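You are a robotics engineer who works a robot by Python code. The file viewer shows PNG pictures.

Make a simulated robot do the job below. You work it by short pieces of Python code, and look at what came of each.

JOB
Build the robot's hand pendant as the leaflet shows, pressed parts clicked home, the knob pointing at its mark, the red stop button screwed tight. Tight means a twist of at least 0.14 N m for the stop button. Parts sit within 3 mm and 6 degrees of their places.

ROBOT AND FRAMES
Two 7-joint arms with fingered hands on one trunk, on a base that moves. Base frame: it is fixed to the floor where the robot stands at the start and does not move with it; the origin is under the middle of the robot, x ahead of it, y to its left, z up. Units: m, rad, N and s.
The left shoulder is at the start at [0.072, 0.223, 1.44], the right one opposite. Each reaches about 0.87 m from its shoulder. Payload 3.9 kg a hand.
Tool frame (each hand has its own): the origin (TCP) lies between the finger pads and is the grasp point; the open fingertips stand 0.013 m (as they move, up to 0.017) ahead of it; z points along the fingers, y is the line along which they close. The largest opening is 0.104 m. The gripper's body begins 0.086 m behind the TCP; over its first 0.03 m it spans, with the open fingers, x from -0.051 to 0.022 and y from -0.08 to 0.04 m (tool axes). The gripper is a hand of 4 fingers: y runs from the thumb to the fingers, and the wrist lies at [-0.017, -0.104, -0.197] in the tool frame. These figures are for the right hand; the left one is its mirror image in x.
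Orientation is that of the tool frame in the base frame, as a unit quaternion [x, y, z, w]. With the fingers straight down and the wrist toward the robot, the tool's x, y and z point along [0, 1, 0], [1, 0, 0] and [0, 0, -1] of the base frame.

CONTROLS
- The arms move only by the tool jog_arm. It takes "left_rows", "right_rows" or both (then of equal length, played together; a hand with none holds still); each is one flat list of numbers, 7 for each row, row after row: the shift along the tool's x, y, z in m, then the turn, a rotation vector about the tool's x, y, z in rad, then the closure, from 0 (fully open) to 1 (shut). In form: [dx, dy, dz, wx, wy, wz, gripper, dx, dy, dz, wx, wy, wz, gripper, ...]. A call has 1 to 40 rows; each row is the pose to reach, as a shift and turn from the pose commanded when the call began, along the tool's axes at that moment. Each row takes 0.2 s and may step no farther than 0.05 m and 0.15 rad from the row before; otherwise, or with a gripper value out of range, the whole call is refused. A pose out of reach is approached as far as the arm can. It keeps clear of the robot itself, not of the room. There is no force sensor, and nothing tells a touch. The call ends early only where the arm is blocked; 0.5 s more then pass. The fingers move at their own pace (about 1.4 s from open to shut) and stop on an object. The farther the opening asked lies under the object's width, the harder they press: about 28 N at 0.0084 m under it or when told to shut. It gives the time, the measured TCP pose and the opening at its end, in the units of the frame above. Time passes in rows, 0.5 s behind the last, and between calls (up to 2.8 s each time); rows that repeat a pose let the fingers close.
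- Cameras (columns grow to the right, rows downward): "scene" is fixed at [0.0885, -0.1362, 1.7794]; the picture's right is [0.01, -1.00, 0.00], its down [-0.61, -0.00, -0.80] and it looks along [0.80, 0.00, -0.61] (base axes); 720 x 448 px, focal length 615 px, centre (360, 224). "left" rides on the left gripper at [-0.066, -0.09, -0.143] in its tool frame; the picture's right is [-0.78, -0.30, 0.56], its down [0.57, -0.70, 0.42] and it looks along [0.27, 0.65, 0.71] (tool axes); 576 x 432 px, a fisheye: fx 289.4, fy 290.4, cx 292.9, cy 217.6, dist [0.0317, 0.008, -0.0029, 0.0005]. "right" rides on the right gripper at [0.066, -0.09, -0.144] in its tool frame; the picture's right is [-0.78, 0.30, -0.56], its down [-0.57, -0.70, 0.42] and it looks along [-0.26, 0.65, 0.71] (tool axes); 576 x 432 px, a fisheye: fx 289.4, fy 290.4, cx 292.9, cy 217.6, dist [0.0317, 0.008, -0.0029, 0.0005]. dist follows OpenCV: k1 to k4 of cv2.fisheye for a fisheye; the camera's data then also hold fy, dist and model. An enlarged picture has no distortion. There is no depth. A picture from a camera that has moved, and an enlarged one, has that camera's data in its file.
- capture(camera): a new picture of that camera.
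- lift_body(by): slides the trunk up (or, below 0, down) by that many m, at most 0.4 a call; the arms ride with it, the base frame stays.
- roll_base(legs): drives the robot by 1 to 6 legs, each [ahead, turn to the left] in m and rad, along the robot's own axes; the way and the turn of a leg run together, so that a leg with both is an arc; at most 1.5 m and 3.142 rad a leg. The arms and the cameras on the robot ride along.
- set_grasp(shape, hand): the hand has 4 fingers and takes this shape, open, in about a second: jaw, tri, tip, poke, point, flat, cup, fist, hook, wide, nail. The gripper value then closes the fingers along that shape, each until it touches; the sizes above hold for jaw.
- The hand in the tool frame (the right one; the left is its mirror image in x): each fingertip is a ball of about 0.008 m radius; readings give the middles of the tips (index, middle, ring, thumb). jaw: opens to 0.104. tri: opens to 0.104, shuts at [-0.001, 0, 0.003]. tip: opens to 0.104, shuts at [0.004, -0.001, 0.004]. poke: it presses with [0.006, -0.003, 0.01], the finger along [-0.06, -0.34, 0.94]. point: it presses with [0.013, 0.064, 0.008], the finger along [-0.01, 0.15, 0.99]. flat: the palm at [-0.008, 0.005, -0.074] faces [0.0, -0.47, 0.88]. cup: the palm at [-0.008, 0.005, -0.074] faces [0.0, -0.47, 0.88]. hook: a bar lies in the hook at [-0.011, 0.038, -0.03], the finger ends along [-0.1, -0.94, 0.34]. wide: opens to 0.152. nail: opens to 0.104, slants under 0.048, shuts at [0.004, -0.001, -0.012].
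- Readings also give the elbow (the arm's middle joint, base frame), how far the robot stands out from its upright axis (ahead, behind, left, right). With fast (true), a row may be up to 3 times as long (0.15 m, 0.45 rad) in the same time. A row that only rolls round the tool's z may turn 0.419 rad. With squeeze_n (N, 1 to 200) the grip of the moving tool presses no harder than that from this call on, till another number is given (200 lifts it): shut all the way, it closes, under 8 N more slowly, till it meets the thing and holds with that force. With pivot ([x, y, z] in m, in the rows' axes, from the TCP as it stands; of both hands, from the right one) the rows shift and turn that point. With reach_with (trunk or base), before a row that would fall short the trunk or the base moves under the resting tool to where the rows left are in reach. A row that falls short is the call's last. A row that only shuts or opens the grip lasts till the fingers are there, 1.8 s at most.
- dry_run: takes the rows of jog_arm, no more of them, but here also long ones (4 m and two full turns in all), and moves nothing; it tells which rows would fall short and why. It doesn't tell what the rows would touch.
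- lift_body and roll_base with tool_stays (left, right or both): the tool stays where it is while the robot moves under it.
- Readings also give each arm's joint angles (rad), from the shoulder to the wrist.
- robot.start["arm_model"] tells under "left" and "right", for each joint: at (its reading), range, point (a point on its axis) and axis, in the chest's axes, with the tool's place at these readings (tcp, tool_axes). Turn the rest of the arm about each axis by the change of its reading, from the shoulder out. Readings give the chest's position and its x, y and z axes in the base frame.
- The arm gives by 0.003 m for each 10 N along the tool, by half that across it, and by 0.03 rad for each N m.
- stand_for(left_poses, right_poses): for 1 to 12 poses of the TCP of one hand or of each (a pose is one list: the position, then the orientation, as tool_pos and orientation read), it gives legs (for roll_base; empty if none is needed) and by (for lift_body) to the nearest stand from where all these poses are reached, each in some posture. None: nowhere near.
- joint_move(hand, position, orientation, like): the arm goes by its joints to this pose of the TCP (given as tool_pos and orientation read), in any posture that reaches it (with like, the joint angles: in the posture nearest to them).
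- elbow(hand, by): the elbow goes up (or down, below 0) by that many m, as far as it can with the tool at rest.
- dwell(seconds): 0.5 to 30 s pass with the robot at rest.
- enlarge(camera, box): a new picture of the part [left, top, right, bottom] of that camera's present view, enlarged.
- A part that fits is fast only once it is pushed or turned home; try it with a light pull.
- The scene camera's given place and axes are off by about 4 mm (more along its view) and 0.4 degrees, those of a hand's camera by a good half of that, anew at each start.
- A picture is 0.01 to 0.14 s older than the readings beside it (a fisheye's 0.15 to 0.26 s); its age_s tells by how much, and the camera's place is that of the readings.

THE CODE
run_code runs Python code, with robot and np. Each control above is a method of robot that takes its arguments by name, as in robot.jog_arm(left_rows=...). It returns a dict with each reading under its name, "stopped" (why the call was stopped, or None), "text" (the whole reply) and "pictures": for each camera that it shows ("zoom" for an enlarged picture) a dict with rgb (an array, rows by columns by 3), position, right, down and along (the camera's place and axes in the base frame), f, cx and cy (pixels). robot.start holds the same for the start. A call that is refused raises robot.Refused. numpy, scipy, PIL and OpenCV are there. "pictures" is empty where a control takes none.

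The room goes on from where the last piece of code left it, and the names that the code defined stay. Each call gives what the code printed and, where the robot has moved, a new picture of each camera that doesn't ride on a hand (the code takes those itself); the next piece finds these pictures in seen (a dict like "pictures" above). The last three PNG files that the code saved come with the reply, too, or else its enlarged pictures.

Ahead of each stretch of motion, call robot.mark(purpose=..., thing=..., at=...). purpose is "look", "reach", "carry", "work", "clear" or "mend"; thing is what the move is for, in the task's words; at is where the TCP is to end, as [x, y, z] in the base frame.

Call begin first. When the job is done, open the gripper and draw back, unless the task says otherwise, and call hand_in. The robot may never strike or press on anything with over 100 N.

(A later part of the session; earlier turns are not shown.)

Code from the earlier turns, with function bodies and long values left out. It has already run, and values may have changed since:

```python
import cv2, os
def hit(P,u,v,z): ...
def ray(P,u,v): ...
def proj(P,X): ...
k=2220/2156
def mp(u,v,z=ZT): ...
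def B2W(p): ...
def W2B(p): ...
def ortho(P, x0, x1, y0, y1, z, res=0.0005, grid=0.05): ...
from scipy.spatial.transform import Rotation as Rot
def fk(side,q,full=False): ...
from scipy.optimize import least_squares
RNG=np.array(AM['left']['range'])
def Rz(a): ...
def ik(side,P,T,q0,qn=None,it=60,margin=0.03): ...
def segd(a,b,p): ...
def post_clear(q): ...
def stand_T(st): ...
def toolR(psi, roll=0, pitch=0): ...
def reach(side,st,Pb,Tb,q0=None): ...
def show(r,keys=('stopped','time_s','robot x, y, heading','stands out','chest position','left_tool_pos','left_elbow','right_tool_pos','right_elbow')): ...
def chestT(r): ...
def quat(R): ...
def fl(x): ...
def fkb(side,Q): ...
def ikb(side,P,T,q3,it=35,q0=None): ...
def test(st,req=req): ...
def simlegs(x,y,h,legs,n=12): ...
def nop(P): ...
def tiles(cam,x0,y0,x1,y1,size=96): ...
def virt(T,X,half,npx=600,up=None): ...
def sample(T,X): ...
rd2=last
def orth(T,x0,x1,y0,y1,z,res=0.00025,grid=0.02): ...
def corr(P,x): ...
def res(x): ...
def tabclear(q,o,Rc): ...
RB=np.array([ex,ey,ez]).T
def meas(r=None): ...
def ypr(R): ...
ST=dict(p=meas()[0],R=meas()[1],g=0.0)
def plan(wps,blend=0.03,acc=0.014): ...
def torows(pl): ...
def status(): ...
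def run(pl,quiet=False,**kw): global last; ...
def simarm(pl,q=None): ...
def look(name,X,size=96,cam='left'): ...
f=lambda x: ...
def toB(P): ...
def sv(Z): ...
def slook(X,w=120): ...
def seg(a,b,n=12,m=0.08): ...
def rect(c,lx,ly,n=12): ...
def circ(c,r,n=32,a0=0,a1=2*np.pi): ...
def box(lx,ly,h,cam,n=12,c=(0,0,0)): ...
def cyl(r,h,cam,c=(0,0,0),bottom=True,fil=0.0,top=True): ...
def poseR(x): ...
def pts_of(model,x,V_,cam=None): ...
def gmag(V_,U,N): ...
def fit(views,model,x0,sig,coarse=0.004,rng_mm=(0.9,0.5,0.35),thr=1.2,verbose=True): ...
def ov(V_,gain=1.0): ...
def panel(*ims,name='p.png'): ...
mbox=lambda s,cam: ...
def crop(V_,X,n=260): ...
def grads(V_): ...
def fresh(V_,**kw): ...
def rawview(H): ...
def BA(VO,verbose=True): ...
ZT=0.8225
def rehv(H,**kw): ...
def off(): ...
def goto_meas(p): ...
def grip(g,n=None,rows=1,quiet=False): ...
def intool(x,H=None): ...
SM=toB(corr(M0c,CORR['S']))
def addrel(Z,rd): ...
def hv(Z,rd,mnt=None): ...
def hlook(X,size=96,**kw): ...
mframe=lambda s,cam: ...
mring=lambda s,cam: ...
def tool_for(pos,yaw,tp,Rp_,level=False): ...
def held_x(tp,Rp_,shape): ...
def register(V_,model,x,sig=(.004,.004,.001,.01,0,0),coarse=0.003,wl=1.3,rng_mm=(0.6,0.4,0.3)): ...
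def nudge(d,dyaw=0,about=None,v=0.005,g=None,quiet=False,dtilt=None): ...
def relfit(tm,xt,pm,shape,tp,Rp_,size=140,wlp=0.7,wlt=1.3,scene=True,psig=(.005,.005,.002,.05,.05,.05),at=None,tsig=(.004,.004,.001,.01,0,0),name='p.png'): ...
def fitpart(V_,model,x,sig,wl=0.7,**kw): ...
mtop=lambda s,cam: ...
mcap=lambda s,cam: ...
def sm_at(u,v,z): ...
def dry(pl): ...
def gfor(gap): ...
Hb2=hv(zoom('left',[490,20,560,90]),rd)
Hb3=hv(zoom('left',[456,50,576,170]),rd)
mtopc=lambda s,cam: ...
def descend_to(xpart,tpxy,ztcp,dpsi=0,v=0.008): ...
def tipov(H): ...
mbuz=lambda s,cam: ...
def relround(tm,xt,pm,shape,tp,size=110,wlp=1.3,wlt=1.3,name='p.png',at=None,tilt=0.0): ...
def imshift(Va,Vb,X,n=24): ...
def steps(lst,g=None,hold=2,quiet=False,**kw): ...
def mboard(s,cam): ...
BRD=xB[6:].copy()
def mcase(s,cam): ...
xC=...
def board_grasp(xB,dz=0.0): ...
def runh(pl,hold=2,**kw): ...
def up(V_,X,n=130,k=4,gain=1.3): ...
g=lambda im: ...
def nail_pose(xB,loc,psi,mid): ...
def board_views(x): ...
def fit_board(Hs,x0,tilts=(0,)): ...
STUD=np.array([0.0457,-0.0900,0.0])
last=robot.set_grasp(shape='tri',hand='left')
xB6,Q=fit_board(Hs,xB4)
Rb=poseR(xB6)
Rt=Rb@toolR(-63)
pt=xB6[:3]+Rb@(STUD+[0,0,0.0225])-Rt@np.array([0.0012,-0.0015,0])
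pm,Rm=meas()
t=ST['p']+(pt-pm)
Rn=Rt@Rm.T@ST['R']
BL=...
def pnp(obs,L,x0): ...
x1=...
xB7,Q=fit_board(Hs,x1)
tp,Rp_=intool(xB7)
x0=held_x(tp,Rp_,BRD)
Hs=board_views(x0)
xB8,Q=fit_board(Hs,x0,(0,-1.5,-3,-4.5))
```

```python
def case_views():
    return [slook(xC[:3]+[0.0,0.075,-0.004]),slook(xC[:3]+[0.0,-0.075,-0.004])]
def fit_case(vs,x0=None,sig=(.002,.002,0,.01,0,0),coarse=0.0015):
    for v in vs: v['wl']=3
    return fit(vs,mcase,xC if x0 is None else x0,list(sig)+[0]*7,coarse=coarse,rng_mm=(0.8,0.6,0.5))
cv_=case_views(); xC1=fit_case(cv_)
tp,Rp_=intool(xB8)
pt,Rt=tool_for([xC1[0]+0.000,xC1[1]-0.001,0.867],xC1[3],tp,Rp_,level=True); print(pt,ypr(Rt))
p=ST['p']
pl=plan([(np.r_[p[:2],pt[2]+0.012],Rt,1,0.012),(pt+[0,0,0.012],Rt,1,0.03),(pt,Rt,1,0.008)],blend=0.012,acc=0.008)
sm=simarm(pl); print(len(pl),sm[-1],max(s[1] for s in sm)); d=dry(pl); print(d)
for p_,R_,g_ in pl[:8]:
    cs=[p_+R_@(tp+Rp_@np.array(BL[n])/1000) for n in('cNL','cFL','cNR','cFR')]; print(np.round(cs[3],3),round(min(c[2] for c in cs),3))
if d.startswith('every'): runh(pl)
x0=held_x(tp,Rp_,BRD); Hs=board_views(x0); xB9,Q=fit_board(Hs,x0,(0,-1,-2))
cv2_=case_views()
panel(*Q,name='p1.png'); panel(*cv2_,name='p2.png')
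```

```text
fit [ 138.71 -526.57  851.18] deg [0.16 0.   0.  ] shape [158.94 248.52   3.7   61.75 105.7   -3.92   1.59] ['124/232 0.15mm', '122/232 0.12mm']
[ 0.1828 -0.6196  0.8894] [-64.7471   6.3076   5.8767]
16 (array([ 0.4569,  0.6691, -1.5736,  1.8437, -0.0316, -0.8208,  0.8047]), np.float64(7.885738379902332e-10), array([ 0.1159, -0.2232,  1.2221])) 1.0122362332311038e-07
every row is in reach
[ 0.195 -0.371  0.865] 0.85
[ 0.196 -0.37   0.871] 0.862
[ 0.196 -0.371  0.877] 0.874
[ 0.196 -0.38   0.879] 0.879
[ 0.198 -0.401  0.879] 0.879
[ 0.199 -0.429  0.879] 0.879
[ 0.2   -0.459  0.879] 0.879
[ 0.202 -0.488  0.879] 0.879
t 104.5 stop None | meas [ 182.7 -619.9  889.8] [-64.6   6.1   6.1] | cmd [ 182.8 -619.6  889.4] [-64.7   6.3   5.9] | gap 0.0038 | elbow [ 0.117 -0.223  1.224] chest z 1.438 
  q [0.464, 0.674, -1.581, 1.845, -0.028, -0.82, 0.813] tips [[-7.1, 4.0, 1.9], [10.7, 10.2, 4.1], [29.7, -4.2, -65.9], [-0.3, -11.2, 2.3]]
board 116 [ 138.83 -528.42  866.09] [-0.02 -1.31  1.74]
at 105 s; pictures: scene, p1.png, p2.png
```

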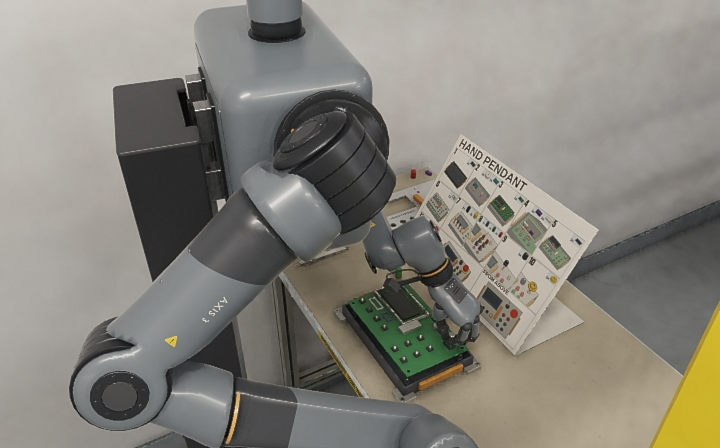

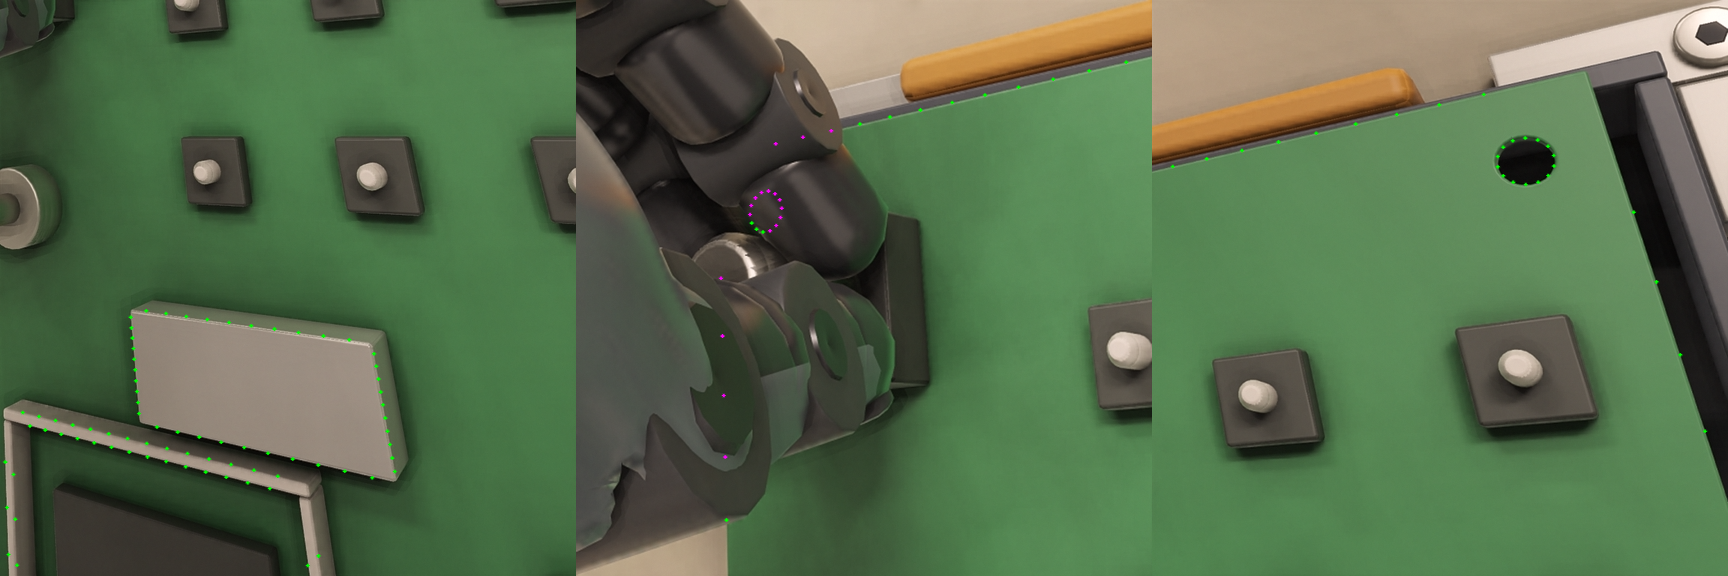

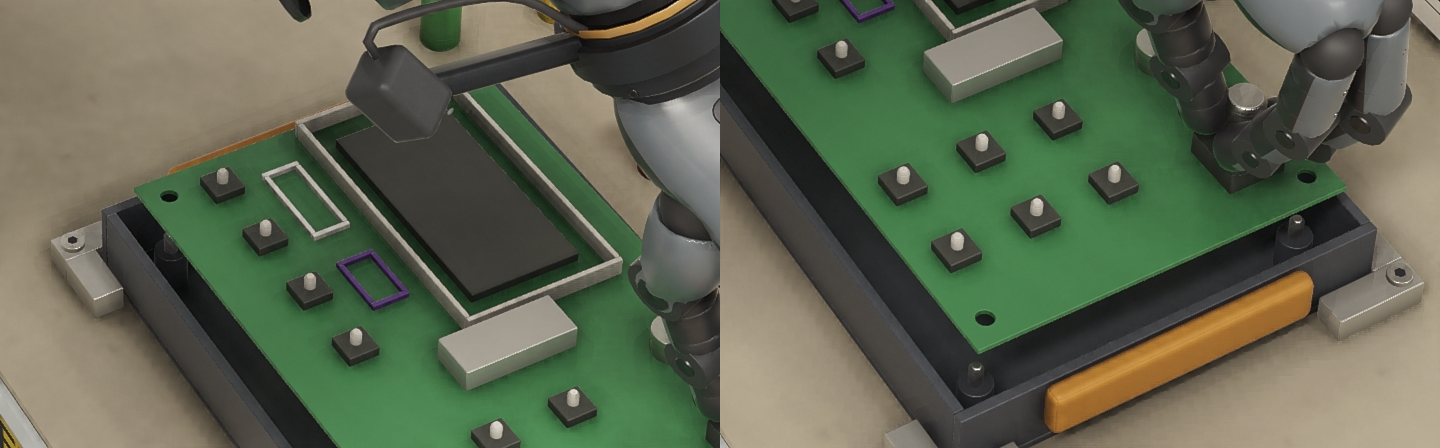

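```python
def regmany(Hs,model,x,sig,wl=3,coarse=0.003,rng_mm=(1.0,0.6,0.4)):
    Q=[fresh(h,wl=wl) for h in Hs]; xx=fit(Q,model,x,list(sig)+[0]*(len(x)-6),coarse=coarse,rng_mm=rng_mm)
    R=poseR(x)@poseR(xx).T; out=[]
    for h,q in zip(Hs,Q):
        O=fresh(h); O['position']=x[:3]+R@(h['position']-xx[:3])
        for k_ in('right','down','along'): O[k_]=R@h[k_]
        O['ov']=q['ov']; out.append(O)
    return out,(lambda y:np.r_[x[:3]+R@(y[:3]-xx[:3]),y[3]+x[3]-xx[3],y[4]+x[4]-xx[4],y[5]+x[5]-xx[5],y[6:]])
def holes(xb,xc):
    out={}
    for n in('hNL','hFL','hNR','hFR'):
        l=np.array(BL[n])/1000; d=xb[:3]+poseR(xb)@l-(xc[:3]+poseR(xc)@(l+[0,0,-0.0039])); out[n]=(d*1000).round(2)
    print(out); return out
def board_vs_case(xC1):
    x0=held_x(tp,Rp_,BRD); R=poseR(x0)
    Hs=[hlook(x0[:3]+R@np.array(l),s) for l,s in (([-0.06,-0.10,-0.005],120),([-0.06,0.0,-0.005],120),([0.0,-0.015,0.005],140),([0.02,-0.11,0],110))]
    xb,_=fit_board(Hs,x0,(0,-1))
    Hr,T=regmany(Hs,mcase,xC1,(.003,.003,.001,.003,.002,.002))
    Sv=case_views(); xj=fit(Hr+Sv,mboard,T(xb),[.002,.002,.002,.01,.01,.01]+[0]*14,coarse=0,rng_mm=(1.5,1,0.6,0.4))
    xs=fit([fresh(s) for s in Sv],mboard,xj,[.002,.002,0,.01,0,0]+[0]*14,coarse=0,rng_mm=(1,0.6,0.4))
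    holes(xj,xC1); panel(*Hr[:2],Hr[3],name='p1.png'); panel(*Sv,name='p2.png'); return xj,xb
tp,Rp_=intool(xB9)
xj,xb=board_vs_case(xC1)
```

```text
board 128 [ 138.81 -528.42  866.1 ] [ 0.   -1.33  1.7 ]
fit [ 137.98 -529.41  851.27] deg [ 0.47 -0.02  0.13] shape [158.94 248.52   3.7   61.75 105.7   -3.92   1.59] ['19/232 0.10mm', '11/232 0.19mm', '0/232 -1.00mm', '30/232 0.07mm']
fit [ 139.58 -525.57  865.61] deg [-0.32 -1.55  1.5 ] shape [141.46 231.16  61.75 105.73   3.02  23.93  54.71  62.57 114.4    7.11 -15.11  43.79  18.01   9.05] ['26/304 0.09mm', '10/304 0.18mm', '74/304 0.12mm', '17/304 0.06mm', '120/304 0.27mm', '75/304 0.26mm']
fit [ 139.42 -526.18  865.61] deg [ 0.49 -1.55  1.5 ] shape [141.46 231.16  61.75 105.73   3.02  23.93  54.71  62.57 114.4    7.11 -15.11  43.79  18.01   9.05] ['152/304 0.13mm', '88/304 0.17mm']
{'hNL': array([ 1.75,  1.5 , 17.1 ]), 'hFL': array([ 1.71,  0.41, 13.87]), 'hNR': array([ 0.03,  1.58, 22.8 ]), 'hFR': array([-0.01,  0.49, 19.57])}
at 105 s; pictures: p1.png, p2.png
```

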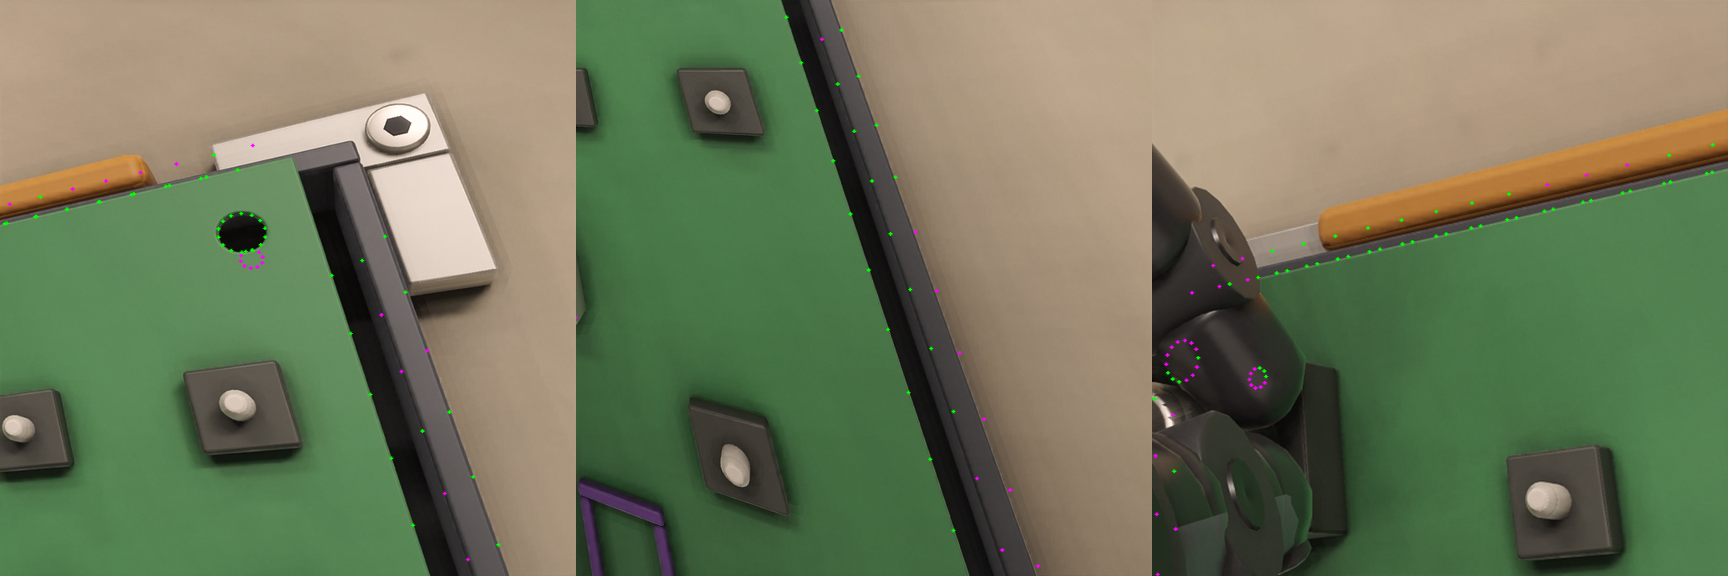

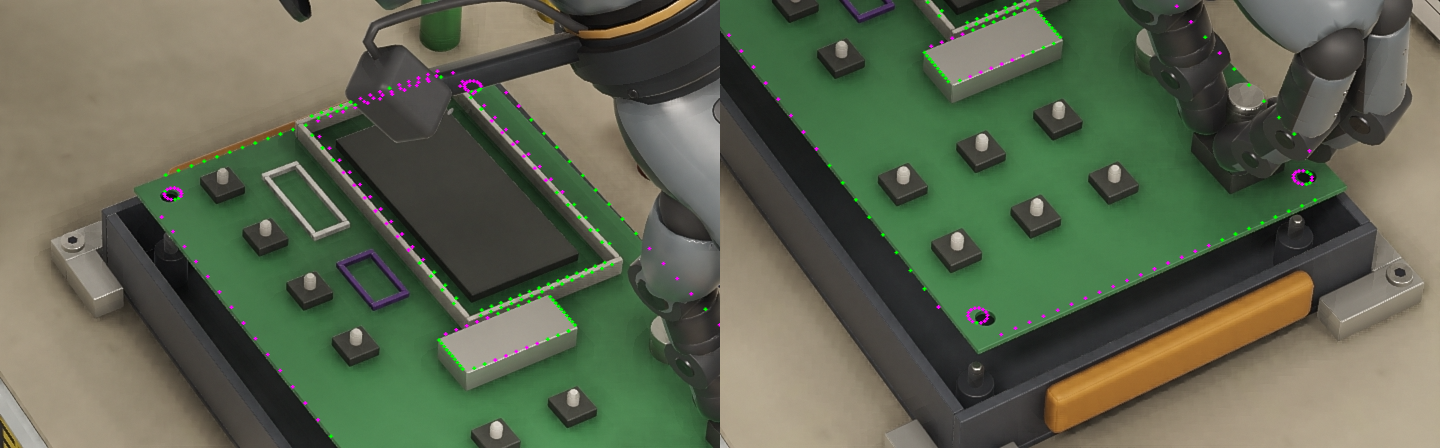

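```python
tp,Rp_=intool(xb)
def nudge_pl(d,dyaw=0,about=None,v=0.005,dtilt=None):
    p,R=ST['p'],ST['R']; Rr=Rz(np.radians(dyaw))
    if dtilt is not None: Rr=Rr@Rot.from_rotvec(np.radians([dtilt[0],dtilt[1],0])).as_matrix()
    c=p if about is None else p+R@about
    return plan([(c+Rr@(p-c)+np.array(d)/1000,Rr@R,ST['g'],v)])
runh(nudge_pl([0,0.3,-15],-0.2,tp,0.005,(1.7,-2.1)))
x0=held_x(tp,Rp_,BRD); Hs=board_views(x0); xb,Q=fit_board(Hs,x0,(0,-1))
def hole_tiles(xb):
    P=lambda n:xb[:3]+poseR(xb)@np.array(BL[n])/1000
    Sv=case_views(); H=hlook(P('hNR'),48)
    ims=[up(Sv[0],P('hNL'),64,6,1.6),up(Sv[0],P('hFL'),64,6,1.6),up(Sv[1],P('hNR'),64,6,1.6),up(Sv[1],P('hFR'),64,6,1.6),g(cv2.resize(H['rgb'],(384,384)))]
    panel(*ims,name='p1.png'); return Sv,H
Sv,Hh_=hole_tiles(xb)
xs=fit(Sv,mboard,xb+np.r_[0,0.0015,0.001,np.zeros(17)],[.002,.002,0,.01,0.003,0.003]+[0]*14,coarse=0.002,rng_mm=(1.5,1,0.6,0.4)); holes(xs,xC1); panel(*Sv,name='p2.png')
```

```text
t 106.1 stop None | meas [ 180.8 -619.4  873.5] [-64.5   8.8   6.4] | cmd [ 181.6 -620.2  873.2] [-64.7   8.9   6.5] | gap 0.0038 | elbow [ 0.111 -0.233  1.215] chest z 1.438 
  q [0.44, 0.63, -1.59, 1.78, -0.096, -0.829, 0.822] tips [[-7.1, 4.0, 1.9], [10.7, 10.2, 4.1], [29.7, -4.2, -65.9], [-0.3, -11.2, 2.3]]
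board 119 [ 137.68 -528.73  850.24] [ 0.56 -0.35 -0.33]
fit [ 138.68 -527.12  851.24] deg [ 0.58  0.17 -0.56] shape [141.46 231.16  61.75 105.73   3.02  23.93  54.71  62.57 114.4    7.11 -15.11  43.79  18.01   9.05] ['212/304 0.13mm', '127/304 0.13mm']
{'hNL': array([-0.8 , -1.01,  3.67]), 'hFL': array([-0.82, -0.11,  4.88]), 'hNR': array([ 0.75, -1.  ,  3.05]), 'hFR': array([ 0.74, -0.1 ,  4.25])}
at 106 s; pictures: scene, p1.png, p2.png
```

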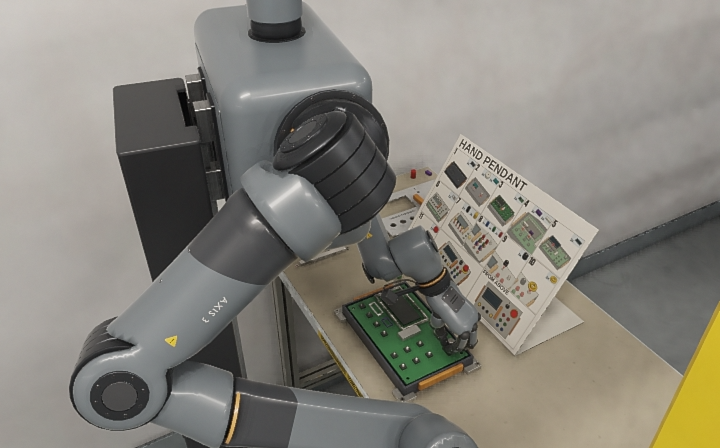

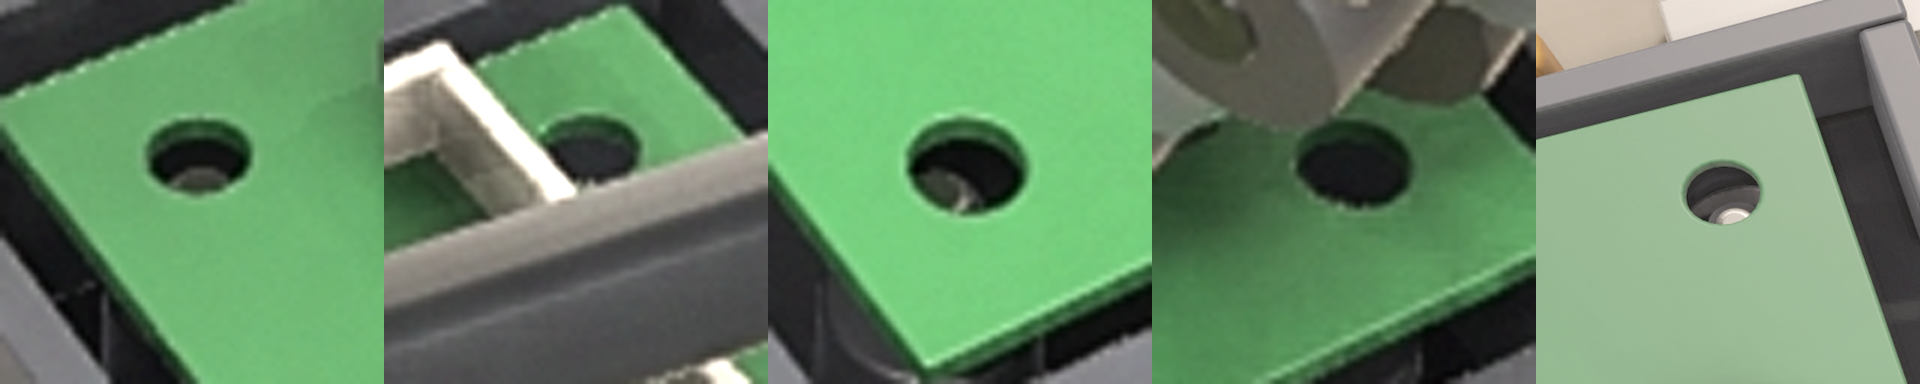

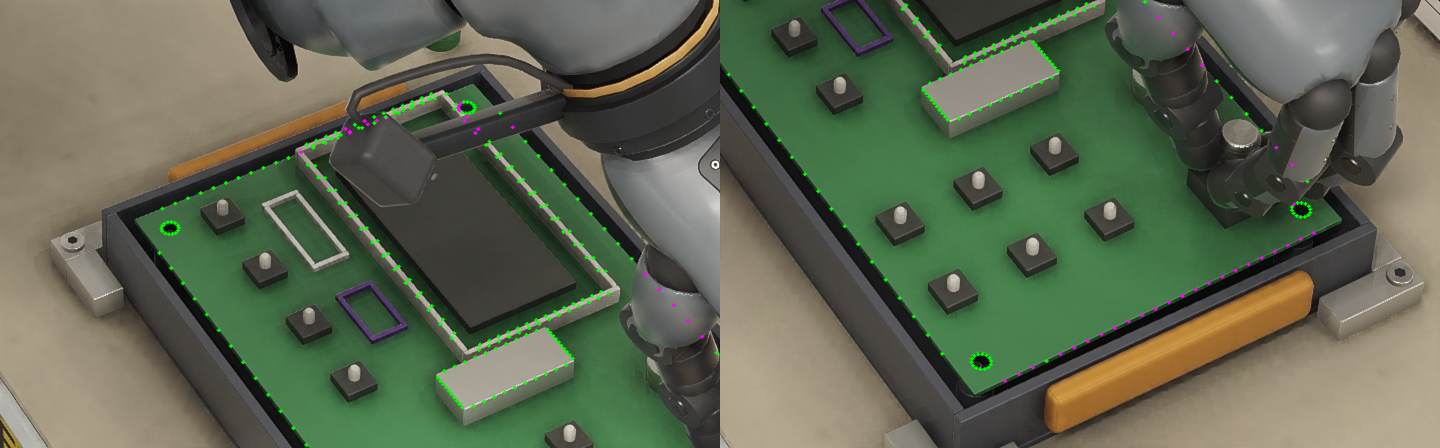

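```python
tp,Rp_=intool(xb)
pl=nudge_pl([0.1,0.6,-0.6],-0.42,tp,0.005,(0.3,0.0)); p_,R_,_=pl[-1]
runh(pl+[(p_-[0,0,z],R_,1) for z in (0.0012,0.0028,0.0045)])
x0=held_x(tp,Rp_,BRD); Hs=board_views(x0); xb,Q=fit_board(Hs,x0,(0,-1))
Sv,Hh_=hole_tiles(xb)
xs=fit(Sv,mboard,xb+np.r_[0.0007,0.0015,0.001,np.zeros(17)],[.002,.002,0,.01,0.003,0.003]+[0]*14,coarse=0.002,rng_mm=(1.5,1,0.6,0.4)); _=holes(xs,xC1)
```

```text
t 107.4 stop None | meas [ 180.3 -620.   868.1] [-65.1   8.9   6.7] | cmd [ 181.1 -620.   867.6] [-65.1   9.1   6.8] | gap 0.004 | elbow [ 0.111 -0.234  1.211] chest z 1.438 
  q [0.44, 0.621, -1.595, 1.761, -0.093, -0.822, 0.815] tips [[-7.1, 4.0, 1.9], [10.7, 10.2, 4.1], [29.7, -4.2, -65.9], [-0.3, -11.2, 2.3]]
board 117 [ 137.47 -528.23  845.15] [ 0.05 -0.16 -0.63]
fit [ 138.72 -526.11  846.15] deg [ 0.02  0.34 -0.64] shape [141.46 231.16  61.75 105.73   3.02  23.93  54.71  62.57 114.4    7.11 -15.11  43.79  18.01   9.05] ['215/304 0.12mm', '142/304 0.13mm']
{'hNL': array([ 0.27,  0.61, -1.19]), 'hFL': array([0.27, 0.3 , 0.18]), 'hNR': array([-0.25,  0.62, -2.45]), 'hFR': array([-0.26,  0.3 , -1.08])}
at 107 s; pictures: scene, p1.png
```

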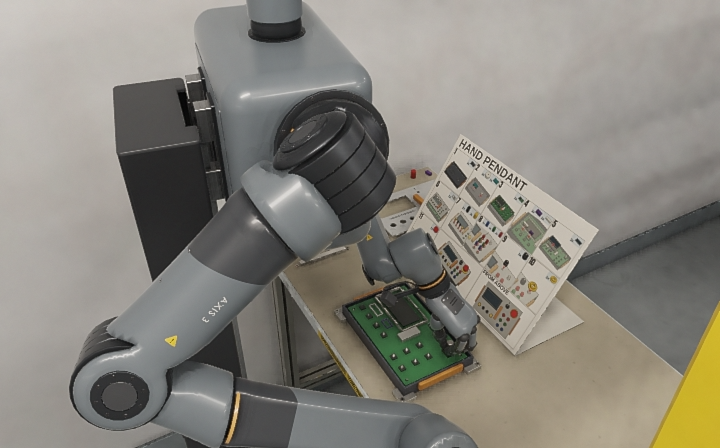

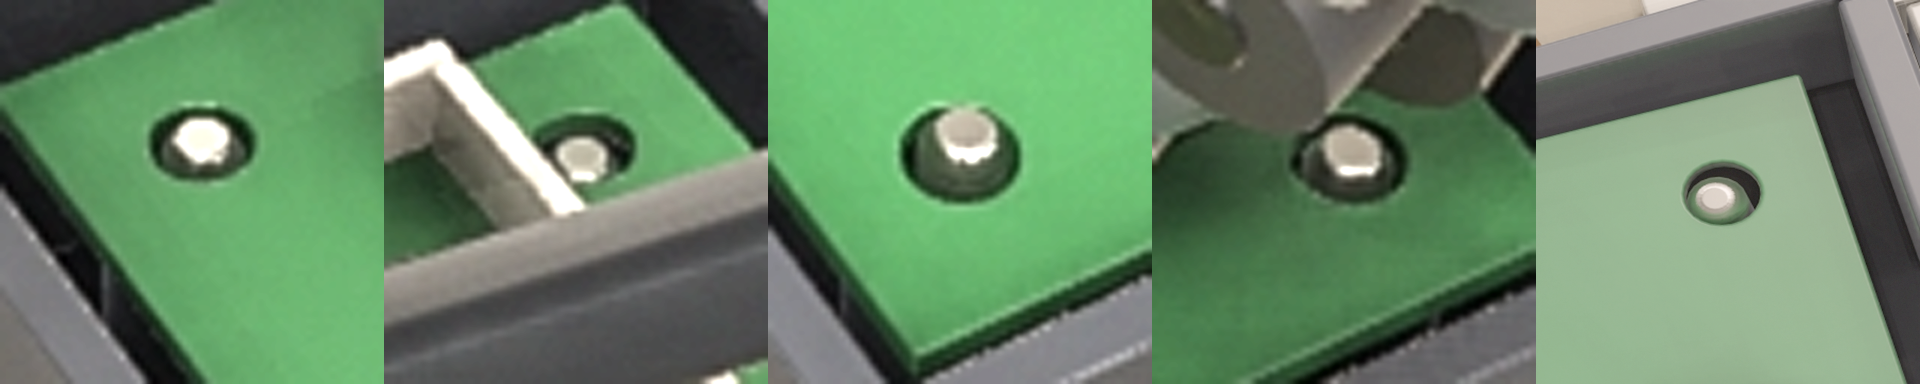

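```python
steps([[0,0,-1.5],[0,0,-3.2],[0,0,-5]],hold=1)
p=ST['p'].copy(); R=ST['R']
robot.mark(purpose='work',thing='press the circuit board home on its pins',at=fl(B2W([0.09,-0.615,0.855])))
go=gfor(0.030)
runh([(p,R,go)]+plan([(p-R@[0,0,0.030],R,go,0.012)])[1:],hold=1,squeeze_n=12)
Sv,Hh_=hole_tiles(xs+np.r_[0,0,-0.004,np.zeros(17)])
def board_z(Sv,xC1,z0=0.842):
    x=np.r_[xC1[:2],z0,xC1[3],0,0,BRD]
    xs=fit([fresh(s) for s in Sv],mboard,x,[.0004,.0004,0.003,.002,0.01,0.01]+[0]*14,coarse=0,rng_mm=(2,1.5,1,0.6,0.4)); holes(xs,xC1); return xs
xC1=fit_case([fresh(s) for s in Sv],xC1,coarse=0.0005); xs=board_z(Sv,xC1)
```

```text
t 108.4 stop None | meas [ 180.8 -619.6  863. ] [-65.1   8.9   6.7] | cmd [ 181.1 -620.   862.6] [-65.1   9.1   6.8] | gap 0.003 | elbow [ 0.107 -0.236  1.213] chest z 1.438 
  q [0.435, 0.613, -1.595, 1.74, -0.098, -0.81, 0.817] tips [[-7.0, 4.4, 2.9], [10.7, 10.2, 4.1], [29.7, -4.2, -65.9], [-0.3, -11.2, 2.3]]
t 110.4 stop None | meas [ 177.6 -626.1  892.8] [-65.1   8.9   6.7] | cmd [ 178.3 -625.2  892.1] [-65.1   9.1   6.8] | gap 0.0291 | elbow [ 0.122 -0.233  1.22 ] chest z 1.4385 
  q [0.468, 0.637, -1.597, 1.841, -0.061, -0.885, 0.808] tips [[-9.7, 23.4, 3.7], [11.1, 22.3, 4.5], [29.9, -6.9, -54.1], [0.4, -24.9, 2.9]]
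fit [ 138.57 -526.69  851.18] deg [0.1 0.  0. ] shape [158.94 248.52   3.7   61.75 105.7   -3.92   1.59] ['98/232 0.13mm', '110/232 0.14mm']
fit [ 138.36 -527.01  841.14] deg [ 0.09 -0.07 -0.01] shape [141.46 231.16  61.75 105.73   3.02  23.93  54.71  62.57 114.4    7.11 -15.11  43.79  18.01   9.05] ['199/304 0.12mm', '132/304 0.10mm']
{'hNL': array([-0.19, -0.31, -6.28]), 'hFL': array([-0.19, -0.34, -6.25]), 'hNR': array([-0.23, -0.31, -6.02]), 'hFR': array([-0.23, -0.34, -6.  ])}
at 110 s; pictures: scene, p1.png
```

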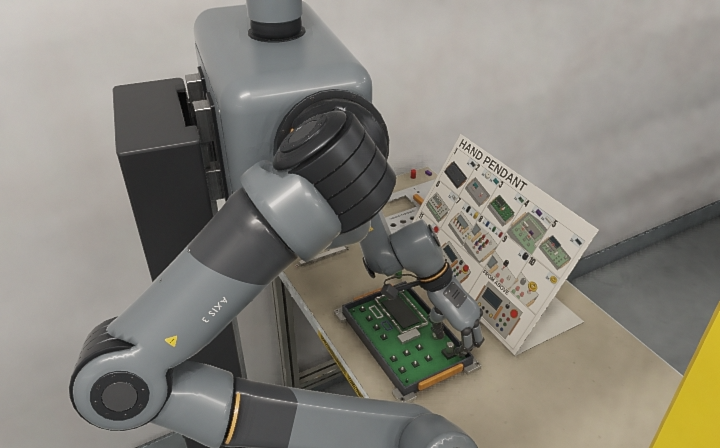

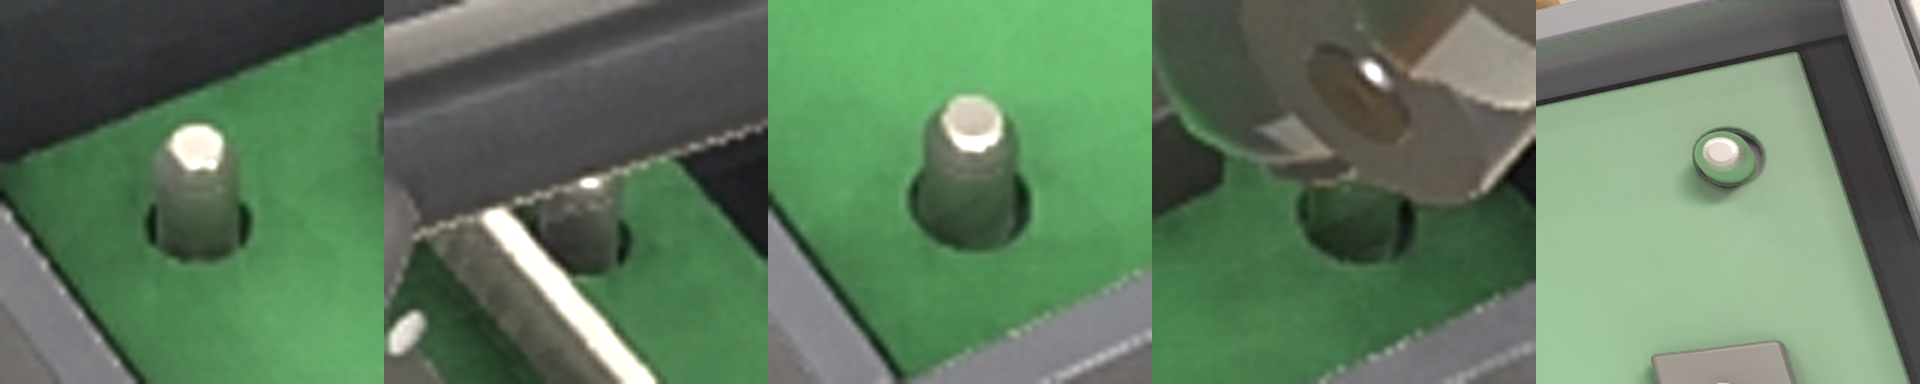

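```python
blk=xs[:3]+poseR(xs)@[0,-0.015,0.009]
Rt=toolR(-65); pc=blk+[0,-0.0005,0]-Rt@np.array([0.0013,-0.001,0])
robot.mark(purpose='work',thing='press the circuit board home on its pins',at=fl(B2W(pc+[0,0,0.012])))
pl=plan([(np.r_[pc[:2],0.885],Rt,1.0,0.03),(np.r_[pc[:2],0.868],Rt,1.0,0.008)])
run(pl+[pl[-1]]*2,quiet=True)
runh([(np.r_[pc[:2],z],Rt,1.0) for z in (0.864,0.861,0.858,0.855,0.852,0.850)],hold=2)
Sv=case_views(); xC2=fit_case([fresh(s) for s in Sv],xC1,coarse=0.0005); xs2=board_z(Sv,xC2,0.841); panel(*Sv)
```

```text
t 114.6 stop None | meas [ 138.1 -546.3  860.3] [-65.5   0.1  -0.1] | cmd [ 137.6 -544.   850. ] [-65.   0.   0.] | gap 0.0 | elbow [ 0.056 -0.155  1.241] chest z 1.4377 
  q [0.222, 0.89, -1.508, 1.847, -0.305, -0.464, 0.934] tips [[-6.7, 4.5, 3.9], [11.0, 1.7, 3.0], [30.1, -4.6, -63.3], [1.0, -5.4, 2.0]]
fit [ 138.57 -526.98  851.18] deg [0.11 0.   0.  ] shape [158.94 248.52   3.7   61.75 105.7   -3.92   1.59] ['87/232 0.14mm', '122/232 0.11mm']
fit [ 138.42 -527.19  841.07] deg [ 0.09 -0.1  -0.09] shape [141.46 231.16  61.75 105.73   3.02  23.93  54.71  62.57 114.4    7.11 -15.11  43.79  18.01   9.05] ['131/304 0.16mm', '103/304 0.19mm']
{'hNL': array([-0.11, -0.18, -6.49]), 'hFL': array([-0.11, -0.23, -6.29]), 'hNR': array([-0.19, -0.18, -6.14]), 'hFR': array([-0.19, -0.23, -5.93])}
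at 115 s; pictures: scene, p.png
```

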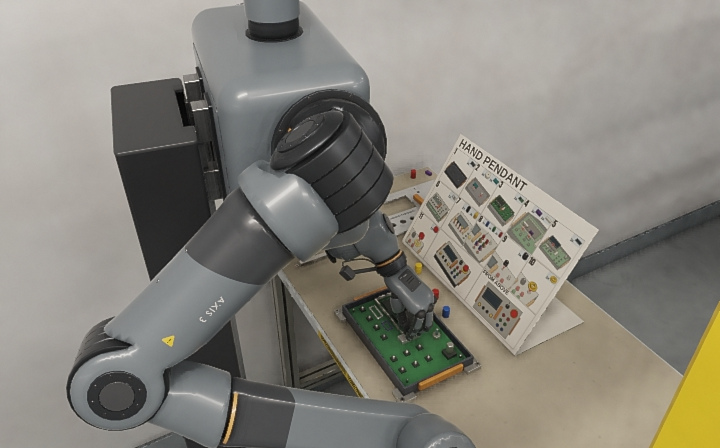

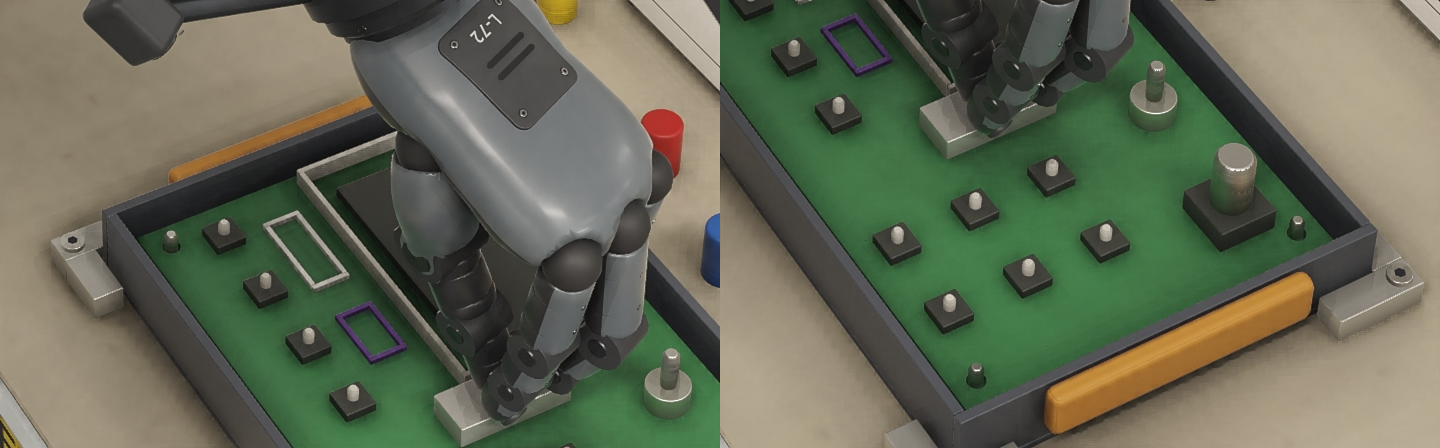

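```python
xBd=xs2.copy()
Hb2=rehv(Hb2); Hb3=rehv(Hb3)
X=hit(Hb2,80,462,ZT); xbl=fitpart(Hb2,mcap,[X[0],X[1],ZT,0,0,0,.0077,.023],[.005,.005,0,0,0,0],coarse=0.005)
A=hit(Hb2,155,382,ZT+0.008); B_=hit(Hb2,275,298,ZT+0.008); print(A,B_)
xw=fitpart(Hb2,mbox,[*(A+B_)[:2]/2,ZT,np.arctan2(-(A-B_)[0],(A-B_)[1]),0,0,.01,.032,.008],[.005,.005,0,.2,0,0,.001,.003,.001],wl=1.3,coarse=0.003,rng_mm=(1.5,1,.5))
print('gusset foot',hit(Hb3,815-576,315,ZT+.002),hit(Hb3,1035-576,405,ZT+.002),'plate',hit(Hb3,595-576,435,ZT+.002))
def hity(P,u,v,y): d=ray(P,u,v); return P['position']+d*(y-P['position'][1])/d[1]
yg=hit(Hb3,815-576,315,ZT+.002)[1]; print('gusset edge',hity(Hb3,965-576,95,yg))
bl=sm_at(945,682,ZT); br=sm_at(1602,1342,ZT); print('leaflet',bl,br,hity(SM,1284*k,53*k,bl[1]),hity(SM,2091*k,612*k,br[1]))
Sf=sv(robot.capture(camera='scene')['pictures']['scene'])
o,Rc=chestT(last); ob=W2B(o); Rcb=RB.T@Rc
im=np.ascontiguousarray(cv2.resize(Sf['rgb'],None,fx=2,fy=2))
for x in (-0.24,-0.15,-0.10,-0.05,0.0,0.1,0.15):
    for y,col in ((-0.08,(255,0,0)),(-0.16,(0,255,0))):
        for z in np.arange(-0.9,0.05,0.05):
            u=proj(Sf,ob+Rcb@[x,y,z])*2; cv2.circle(im,(int(u[0]),int(u[1])),2,col,-1)
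panel(im[:, :900],Hb2)
```

```text
fit [ 529.38 -348.34  822.5 ] deg [0. 0. 0.] shape [ 7.7 23. ] ['50/50 0.15mm']
[ 0.5329 -0.3724  0.8305] [ 0.5334 -0.4042  0.8305]
fit [ 534.46 -389.69  822.5 ] deg [0.87 0.   0.  ] shape [ 9.83 31.89  7.03] ['72/72 0.04mm']
gusset foot [ 0.4848 -0.3342  0.8245] [ 0.4111 -0.3354  0.8245] plate [ 0.4933 -0.2515  0.8245]
gusset edge [ 0.4595 -0.3342  0.9094]
leaflet [ 0.3036 -0.2516  0.8225] [ 0.3101 -0.6694  0.8225] [ 0.4495 -0.2516  1.0856] [ 0.4576 -0.6694  1.0848]
at 117 s; pictures: p.png
```

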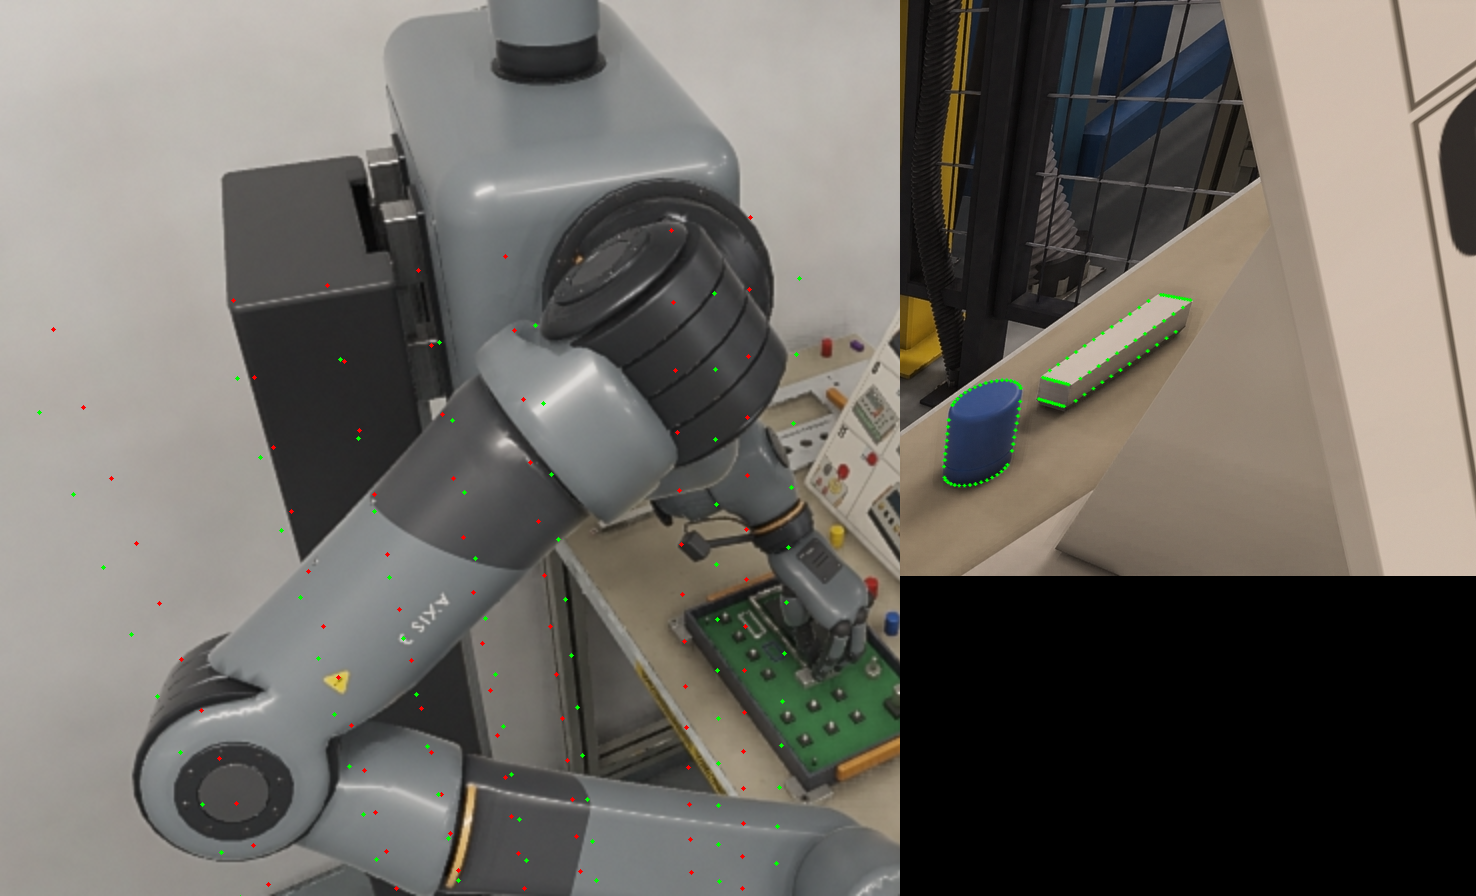

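```python
LA=np.array([0.306,-0.2516,0.8225]); LU=np.array([0.148,0,0.263]); LV=np.array([0.007,-0.418,0])
def leaf_d(P):
    d=P-LA; u=np.clip(d@LU/(LU@LU),0,1); v=np.clip(d@LV/(LV@LV),0,1)
    D=np.linalg.norm(d-u[...,None]*LU-v[...,None]*LV,axis=-1)-0.003
    for yg in(-0.335,-0.587):
        # gusset: behind the sheet, in front of its back edge
        s=(P[...,0]-0.49)*0.958+(P[...,2]-0.8225)*0.286; s2=-(P[...,0]-0.306)*0.871+(P[...,2]-0.8225)*0.49
        D=np.minimum(D,np.hypot(np.maximum(np.maximum(s,s2),0),P[...,1]-yg))
    return D
HP=np.array([[x,y,z,0.012] for x in(-0.013,0.039) for y in(-0.05,0.04) for z in(-0.04,-0.08)]+[[x,y,-0.12,0.012] for x in(-0.013,0.039) for y in(-0.07,0.02)]+[[-0.008,0.03,-0.012,0.012],[0,-0.04,-0.02,0.012],[-0.066,-0.09,-0.143,0.028],[-0.06,-0.115,-0.17,0.02],[0.012,-0.06,-0.135,0.04]])
def spheres(Q,ob,Rcb):
    p,R,pts,axs=fkb('left',Q); S=[];r=[]
    def add(a,b,n,ra):
        for t in np.linspace(0,1,n): S.append(a+(b-a)*t); r.append(ra)
    add(pts[:,1],pts[:,3],4,0.06); add(pts[:,3],pts[:,3],1,0.072); add(pts[:,4],pts[:,5],8,0.042)
    add(pts[:,5]-0.025*axs[:,5],pts[:,5]+0.025*axs[:,5],2,0.05); add(pts[:,6],pts[:,6],1,0.042)
    for h in HP: S.append(p+R@h[:3]); r.append(h[3])
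    return np.stack(S,1)@Rcb.T+ob,np.array(r)
def clear(Q,ob,Rcb):
    S,r=spheres(np.atleast_2d(Q),ob,Rcb); return (leaf_d(S)-r).min(1),(0.055-S[...,1]-r).min(1)
def postures(st,Pb,Tb,n=400,seed=0):
    o_,R_=stand_T(st); rg=np.random.default_rng(seed)
    Q=np.c_[rg.uniform(-0.5,2.0,n),rg.uniform(0,2,n),rg.uniform(-2.4,1.0,n),rg.uniform(0.5,1.8,n),rg.uniform(-2,2,n),rg.uniform(-1.8,1.8,n),rg.uniform(-2.9,2.9,n)]
    P=np.tile(R_.T@(np.array(Pb)-o_),(n,1)); T=np.tile(R_.T@Tb,(n,1,1))
    for it in range(45):
        p,R,pts,axs=fkb('left',Q)
        e=np.c_[P-p,0.25*Rot.from_matrix(T@R.transpose(0,2,1)).as_rotvec()]
        J=np.concatenate([np.cross(axs,p[:,None]-pts),0.25*axs],2).transpose(0,2,1)
        dq=np.einsum('nji,nj->ni',J,np.linalg.solve(J@J.transpose(0,2,1)+2e-4*np.eye(6),e[...,None])[...,0])
        dq*=np.minimum(1,0.4/np.maximum(np.abs(dq).max(1,keepdims=True),1e-9)); Q=np.clip(Q+dq,RNG[:,0]+0.08,RNG[:,1]-0.06)
    ok=np.linalg.norm(e,axis=1)<0.001; Q=Q[ok]
    if not len(Q): return Q,np.zeros(0)
    c=np.minimum(*clear(Q,o_,R_)); i=np.argsort(-c); return Q[i],c[i]
for st in [(0.0,-0.58,-10,z) for z in(1.30,1.36,1.42)]+[(-0.05,-0.572,-10,1.33),(-0.1,-0.565,-10,1.30),(0.02,-0.6,-25,1.36),(-0.02,-0.58,-25,1.36)]:
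    for nm,Pb,psi in (('white',[0.5345,-0.39,0.828],-161),('blue',[0.53,-0.348,0.843],-110),('blue',[0.53,-0.348,0.843],-135),('grn',[0.53,-0.50,0.843],-135)):
        Q,c=postures(st,Pb,toolR(psi),150); print(st,nm,psi,len(Q),(c[0].round(3),Q[0].round(2)) if len(Q) else '')
```

```text
(0.0, -0.58, -10, 1.3) white -161 91 (np.float64(0.046), array([ 1.36,  0.73, -2.49,  0.92, -0.24,  1.26,  0.27]))
(0.0, -0.58, -10, 1.3) blue -110 104 (np.float64(0.032), array([ 1.24,  1.17, -1.9 ,  1.38,  2.65, -0.9 , -1.96]))
(0.0, -0.58, -10, 1.3) blue -135 106 (np.float64(0.024), array([ 1.37,  0.95, -2.49,  1.1 , -0.08,  1.12,  0.44]))
(0.0, -0.58, -10, 1.3) grn -135 99 (np.float64(0.051), array([ 1.47,  0.71, -2.12,  1.22,  2.8 , -0.97, -2.1 ]))
(0.0, -0.58, -10, 1.36) white -161 106 (np.float64(0.046), array([ 1.16,  0.57, -2.49,  0.6 , -0.17,  1.32,  0.21]))
(0.0, -0.58, -10, 1.36) blue -110 112 (np.float64(0.037), array([ 1.16,  0.98, -1.97,  1.13,  2.8 , -0.89, -2.12]))
(0.0, -0.58, -10, 1.36) blue -135 111 (np.float64(0.024), array([ 1.2 ,  0.81, -2.49,  0.88,  0.03,  1.14,  0.37]))
(0.0, -0.58, -10, 1.36) grn -135 108 (np.float64(0.051), array([ 1.31,  0.57, -2.09,  0.98,  2.8 , -1.  , -2.18]))
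(0.0, -0.58, -10, 1.42) white -161 0 
(0.0, -0.58, -10, 1.42) blue -110 113 (np.float64(0.037), array([ 1.  ,  0.79, -1.88,  0.81,  2.8 , -0.97, -2.2 ]))
(0.0, -0.58, -10, 1.42) blue -135 80 (np.float64(0.024), array([ 0.94,  0.59, -2.49,  0.4 ,  0.13,  1.29,  0.34]))
(0.0, -0.58, -10, 1.42) grn -135 110 (np.float64(0.051), array([ 1.12,  0.36, -2.04,  0.56,  2.79, -1.12, -2.27]))
(-0.05, -0.572, -10, 1.33) white -161 0 
(-0.05, -0.572, -10, 1.33) blue -110 111 (np.float64(0.025), array([ 1.2 ,  0.9 , -1.94,  0.94,  2.8 , -1.04, -2.08]))
(-0.05, -0.572, -10, 1.33) blue -135 114 (np.float64(0.024), array([ 1.15,  0.74, -1.82,  0.72,  2.56, -1.33, -2.33]))
(-0.05, -0.572, -10, 1.33) grn -135 112 (np.float64(0.038), array([ 1.3 ,  0.46, -2.04,  0.68,  2.8 , -1.21, -2.18]))
(-0.1, -0.565, -10, 1.3) white -161 0 
(-0.1, -0.565, -10, 1.3) blue -110 110 (np.float64(0.003), array([ 1.2 ,  0.74, -1.87,  0.6 ,  2.78, -1.25, -2.07]))
(-0.1, -0.565, -10, 1.3) blue -135 0 
(-0.1, -0.565, -10, 1.3) grn -135 0 
(0.02, -0.6, -25, 1.36) white -161 102 (np.float64(0.046), array([ 1.01,  1.14, -1.86,  1.28,  2.37, -1.11, -2.5 ]))
(0.02, -0.6, -25, 1.36) blue -110 111 (np.float64(0.037), array([ 1.1 ,  1.34, -2.49,  1.37,  0.33,  0.82,  0.3 ]))
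(0.02, -0.6, -25, 1.36) blue -135 111 (np.float64(0.024), array([ 1.12,  1.23, -2.49,  1.2 ,  0.04,  0.99,  0.22]))
(0.02, -0.6, -25, 1.36) grn -135 108 (np.float64(0.051), array([ 1.26,  1.05, -2.13,  1.39,  2.8 , -0.8 , -2.23]))
(-0.02, -0.58, -25, 1.36) white -161 104 (np.float64(0.046), array([ 1.12,  0.92, -2.49,  0.86, -0.12,  1.19,  0.13]))
(-0.02, -0.58, -25, 1.36) blue -110 117 (np.float64(0.037), array([ 1.11,  1.23, -2.49,  1.22,  0.36,  0.89,  0.37]))
(-0.02, -0.58, -25, 1.36) blue -135 112 (np.float64(0.024), array([ 1.11,  1.12, -2.49,  1.03,  0.1 ,  1.08,  0.26]))
(-0.02, -0.58, -25, 1.36) grn -135 111 (np.float64(0.051), array([ 1.23,  0.95, -2.06,  1.19,  2.8 , -0.91, -2.21]))
at 117 s; pictures: none, as the robot has not moved
```

```python
o2,R2_=chestT(rd2); o2=W2B(o2); R2_=RB.T@R2_
def hit_robot_y(P,u,v,ob,Rcb,y):
    c=Rcb.T@(P['position']-ob); d=Rcb.T@ray(P,u,v); return c+d*(y-c[1])/d[1]
for uv in [(165,282),(215,262),(150,105),(245,75)]: print(uv,hit_robot_y(Sf,*uv,o2,R2_,-0.14))
print('right hand',W2B(last['right_tool_pos']))
for st in [(-0.147,-0.554,-9.8,1.29),(-0.147,-0.554,-9.8,1.32),(-0.10,-0.565,-17,1.36)]:
    for nm,Pb,psi in (('purple',[0.538,-0.018,0.828],29),('sock',[0.116,-0.49,0.848],19),('sockhi',[0.116,-0.47,0.89],19)):
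        Q,c=postures(st,Pb,toolR(psi),100); print(st,nm,len(Q),(Q[:,3].min().round(2),Q[:,3].max().round(2)) if len(Q) else '')
pl=plan([([0.137,-0.53,0.90],toolR(-55),1,0.03),([0.24,-0.13,0.93],toolR(15),1,0.045),([0.50,-0.03,0.90],toolR(29),1,0.045),([0.538,-0.018,0.828],toolR(29),1,0.03)])
print(robot.dry_run(left_rows=torows(pl))['text'])
```

```text
(165, 282) [-0.0338 -0.14   -0.1386]
(215, 262) [ 0.0361 -0.14   -0.1543]
(150, 105) [-0.0028 -0.14    0.0718]
(245, 75) [ 0.1174 -0.14    0.0626]
right hand [-0.2209 -1.0124  0.9917]
(-0.147, -0.554, -9.8, 1.29) purple 60 (np.float64(0.49), np.float64(0.94))
(-0.147, -0.554, -9.8, 1.29) sock 54 (np.float64(2.15), np.float64(2.44))
(-0.147, -0.554, -9.8, 1.29) sockhi 35 (np.float64(2.32), np.float64(2.45))
(-0.147, -0.554, -9.8, 1.32) purple 60 (np.float64(0.25), np.float64(0.78))
(-0.147, -0.554, -9.8, 1.32) sock 64 (np.float64(2.06), np.float64(2.38))
(-0.147, -0.554, -9.8, 1.32) sockhi 51 (np.float64(2.23), np.float64(2.45))
(-0.1, -0.565, -17, 1.36) purple 68 (np.float64(0.52), np.float64(0.89))
(-0.1, -0.565, -17, 1.36) sock 64 (np.float64(1.98), np.float64(2.32))
(-0.1, -0.565, -17, 1.36) sockhi 50 (np.float64(2.17), np.float64(2.45))
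left hand would fall short: row 20, 21, 22 (row 20: the arm is stretched; short by 0.022 m and 0.0 rad; the last pose is in reach with the trunk moved by -0.2 m; with reach_with the robot looks for a place from which the rows are in reach)
left fingertips at the last pose, as now bent (base frame): [[1.595, -0.333, 0.824], [1.603, -0.317, 0.825], [1.607, -0.297, 0.892], [1.591, -0.321, 0.826]]
at 119 s; pictures: scene
```

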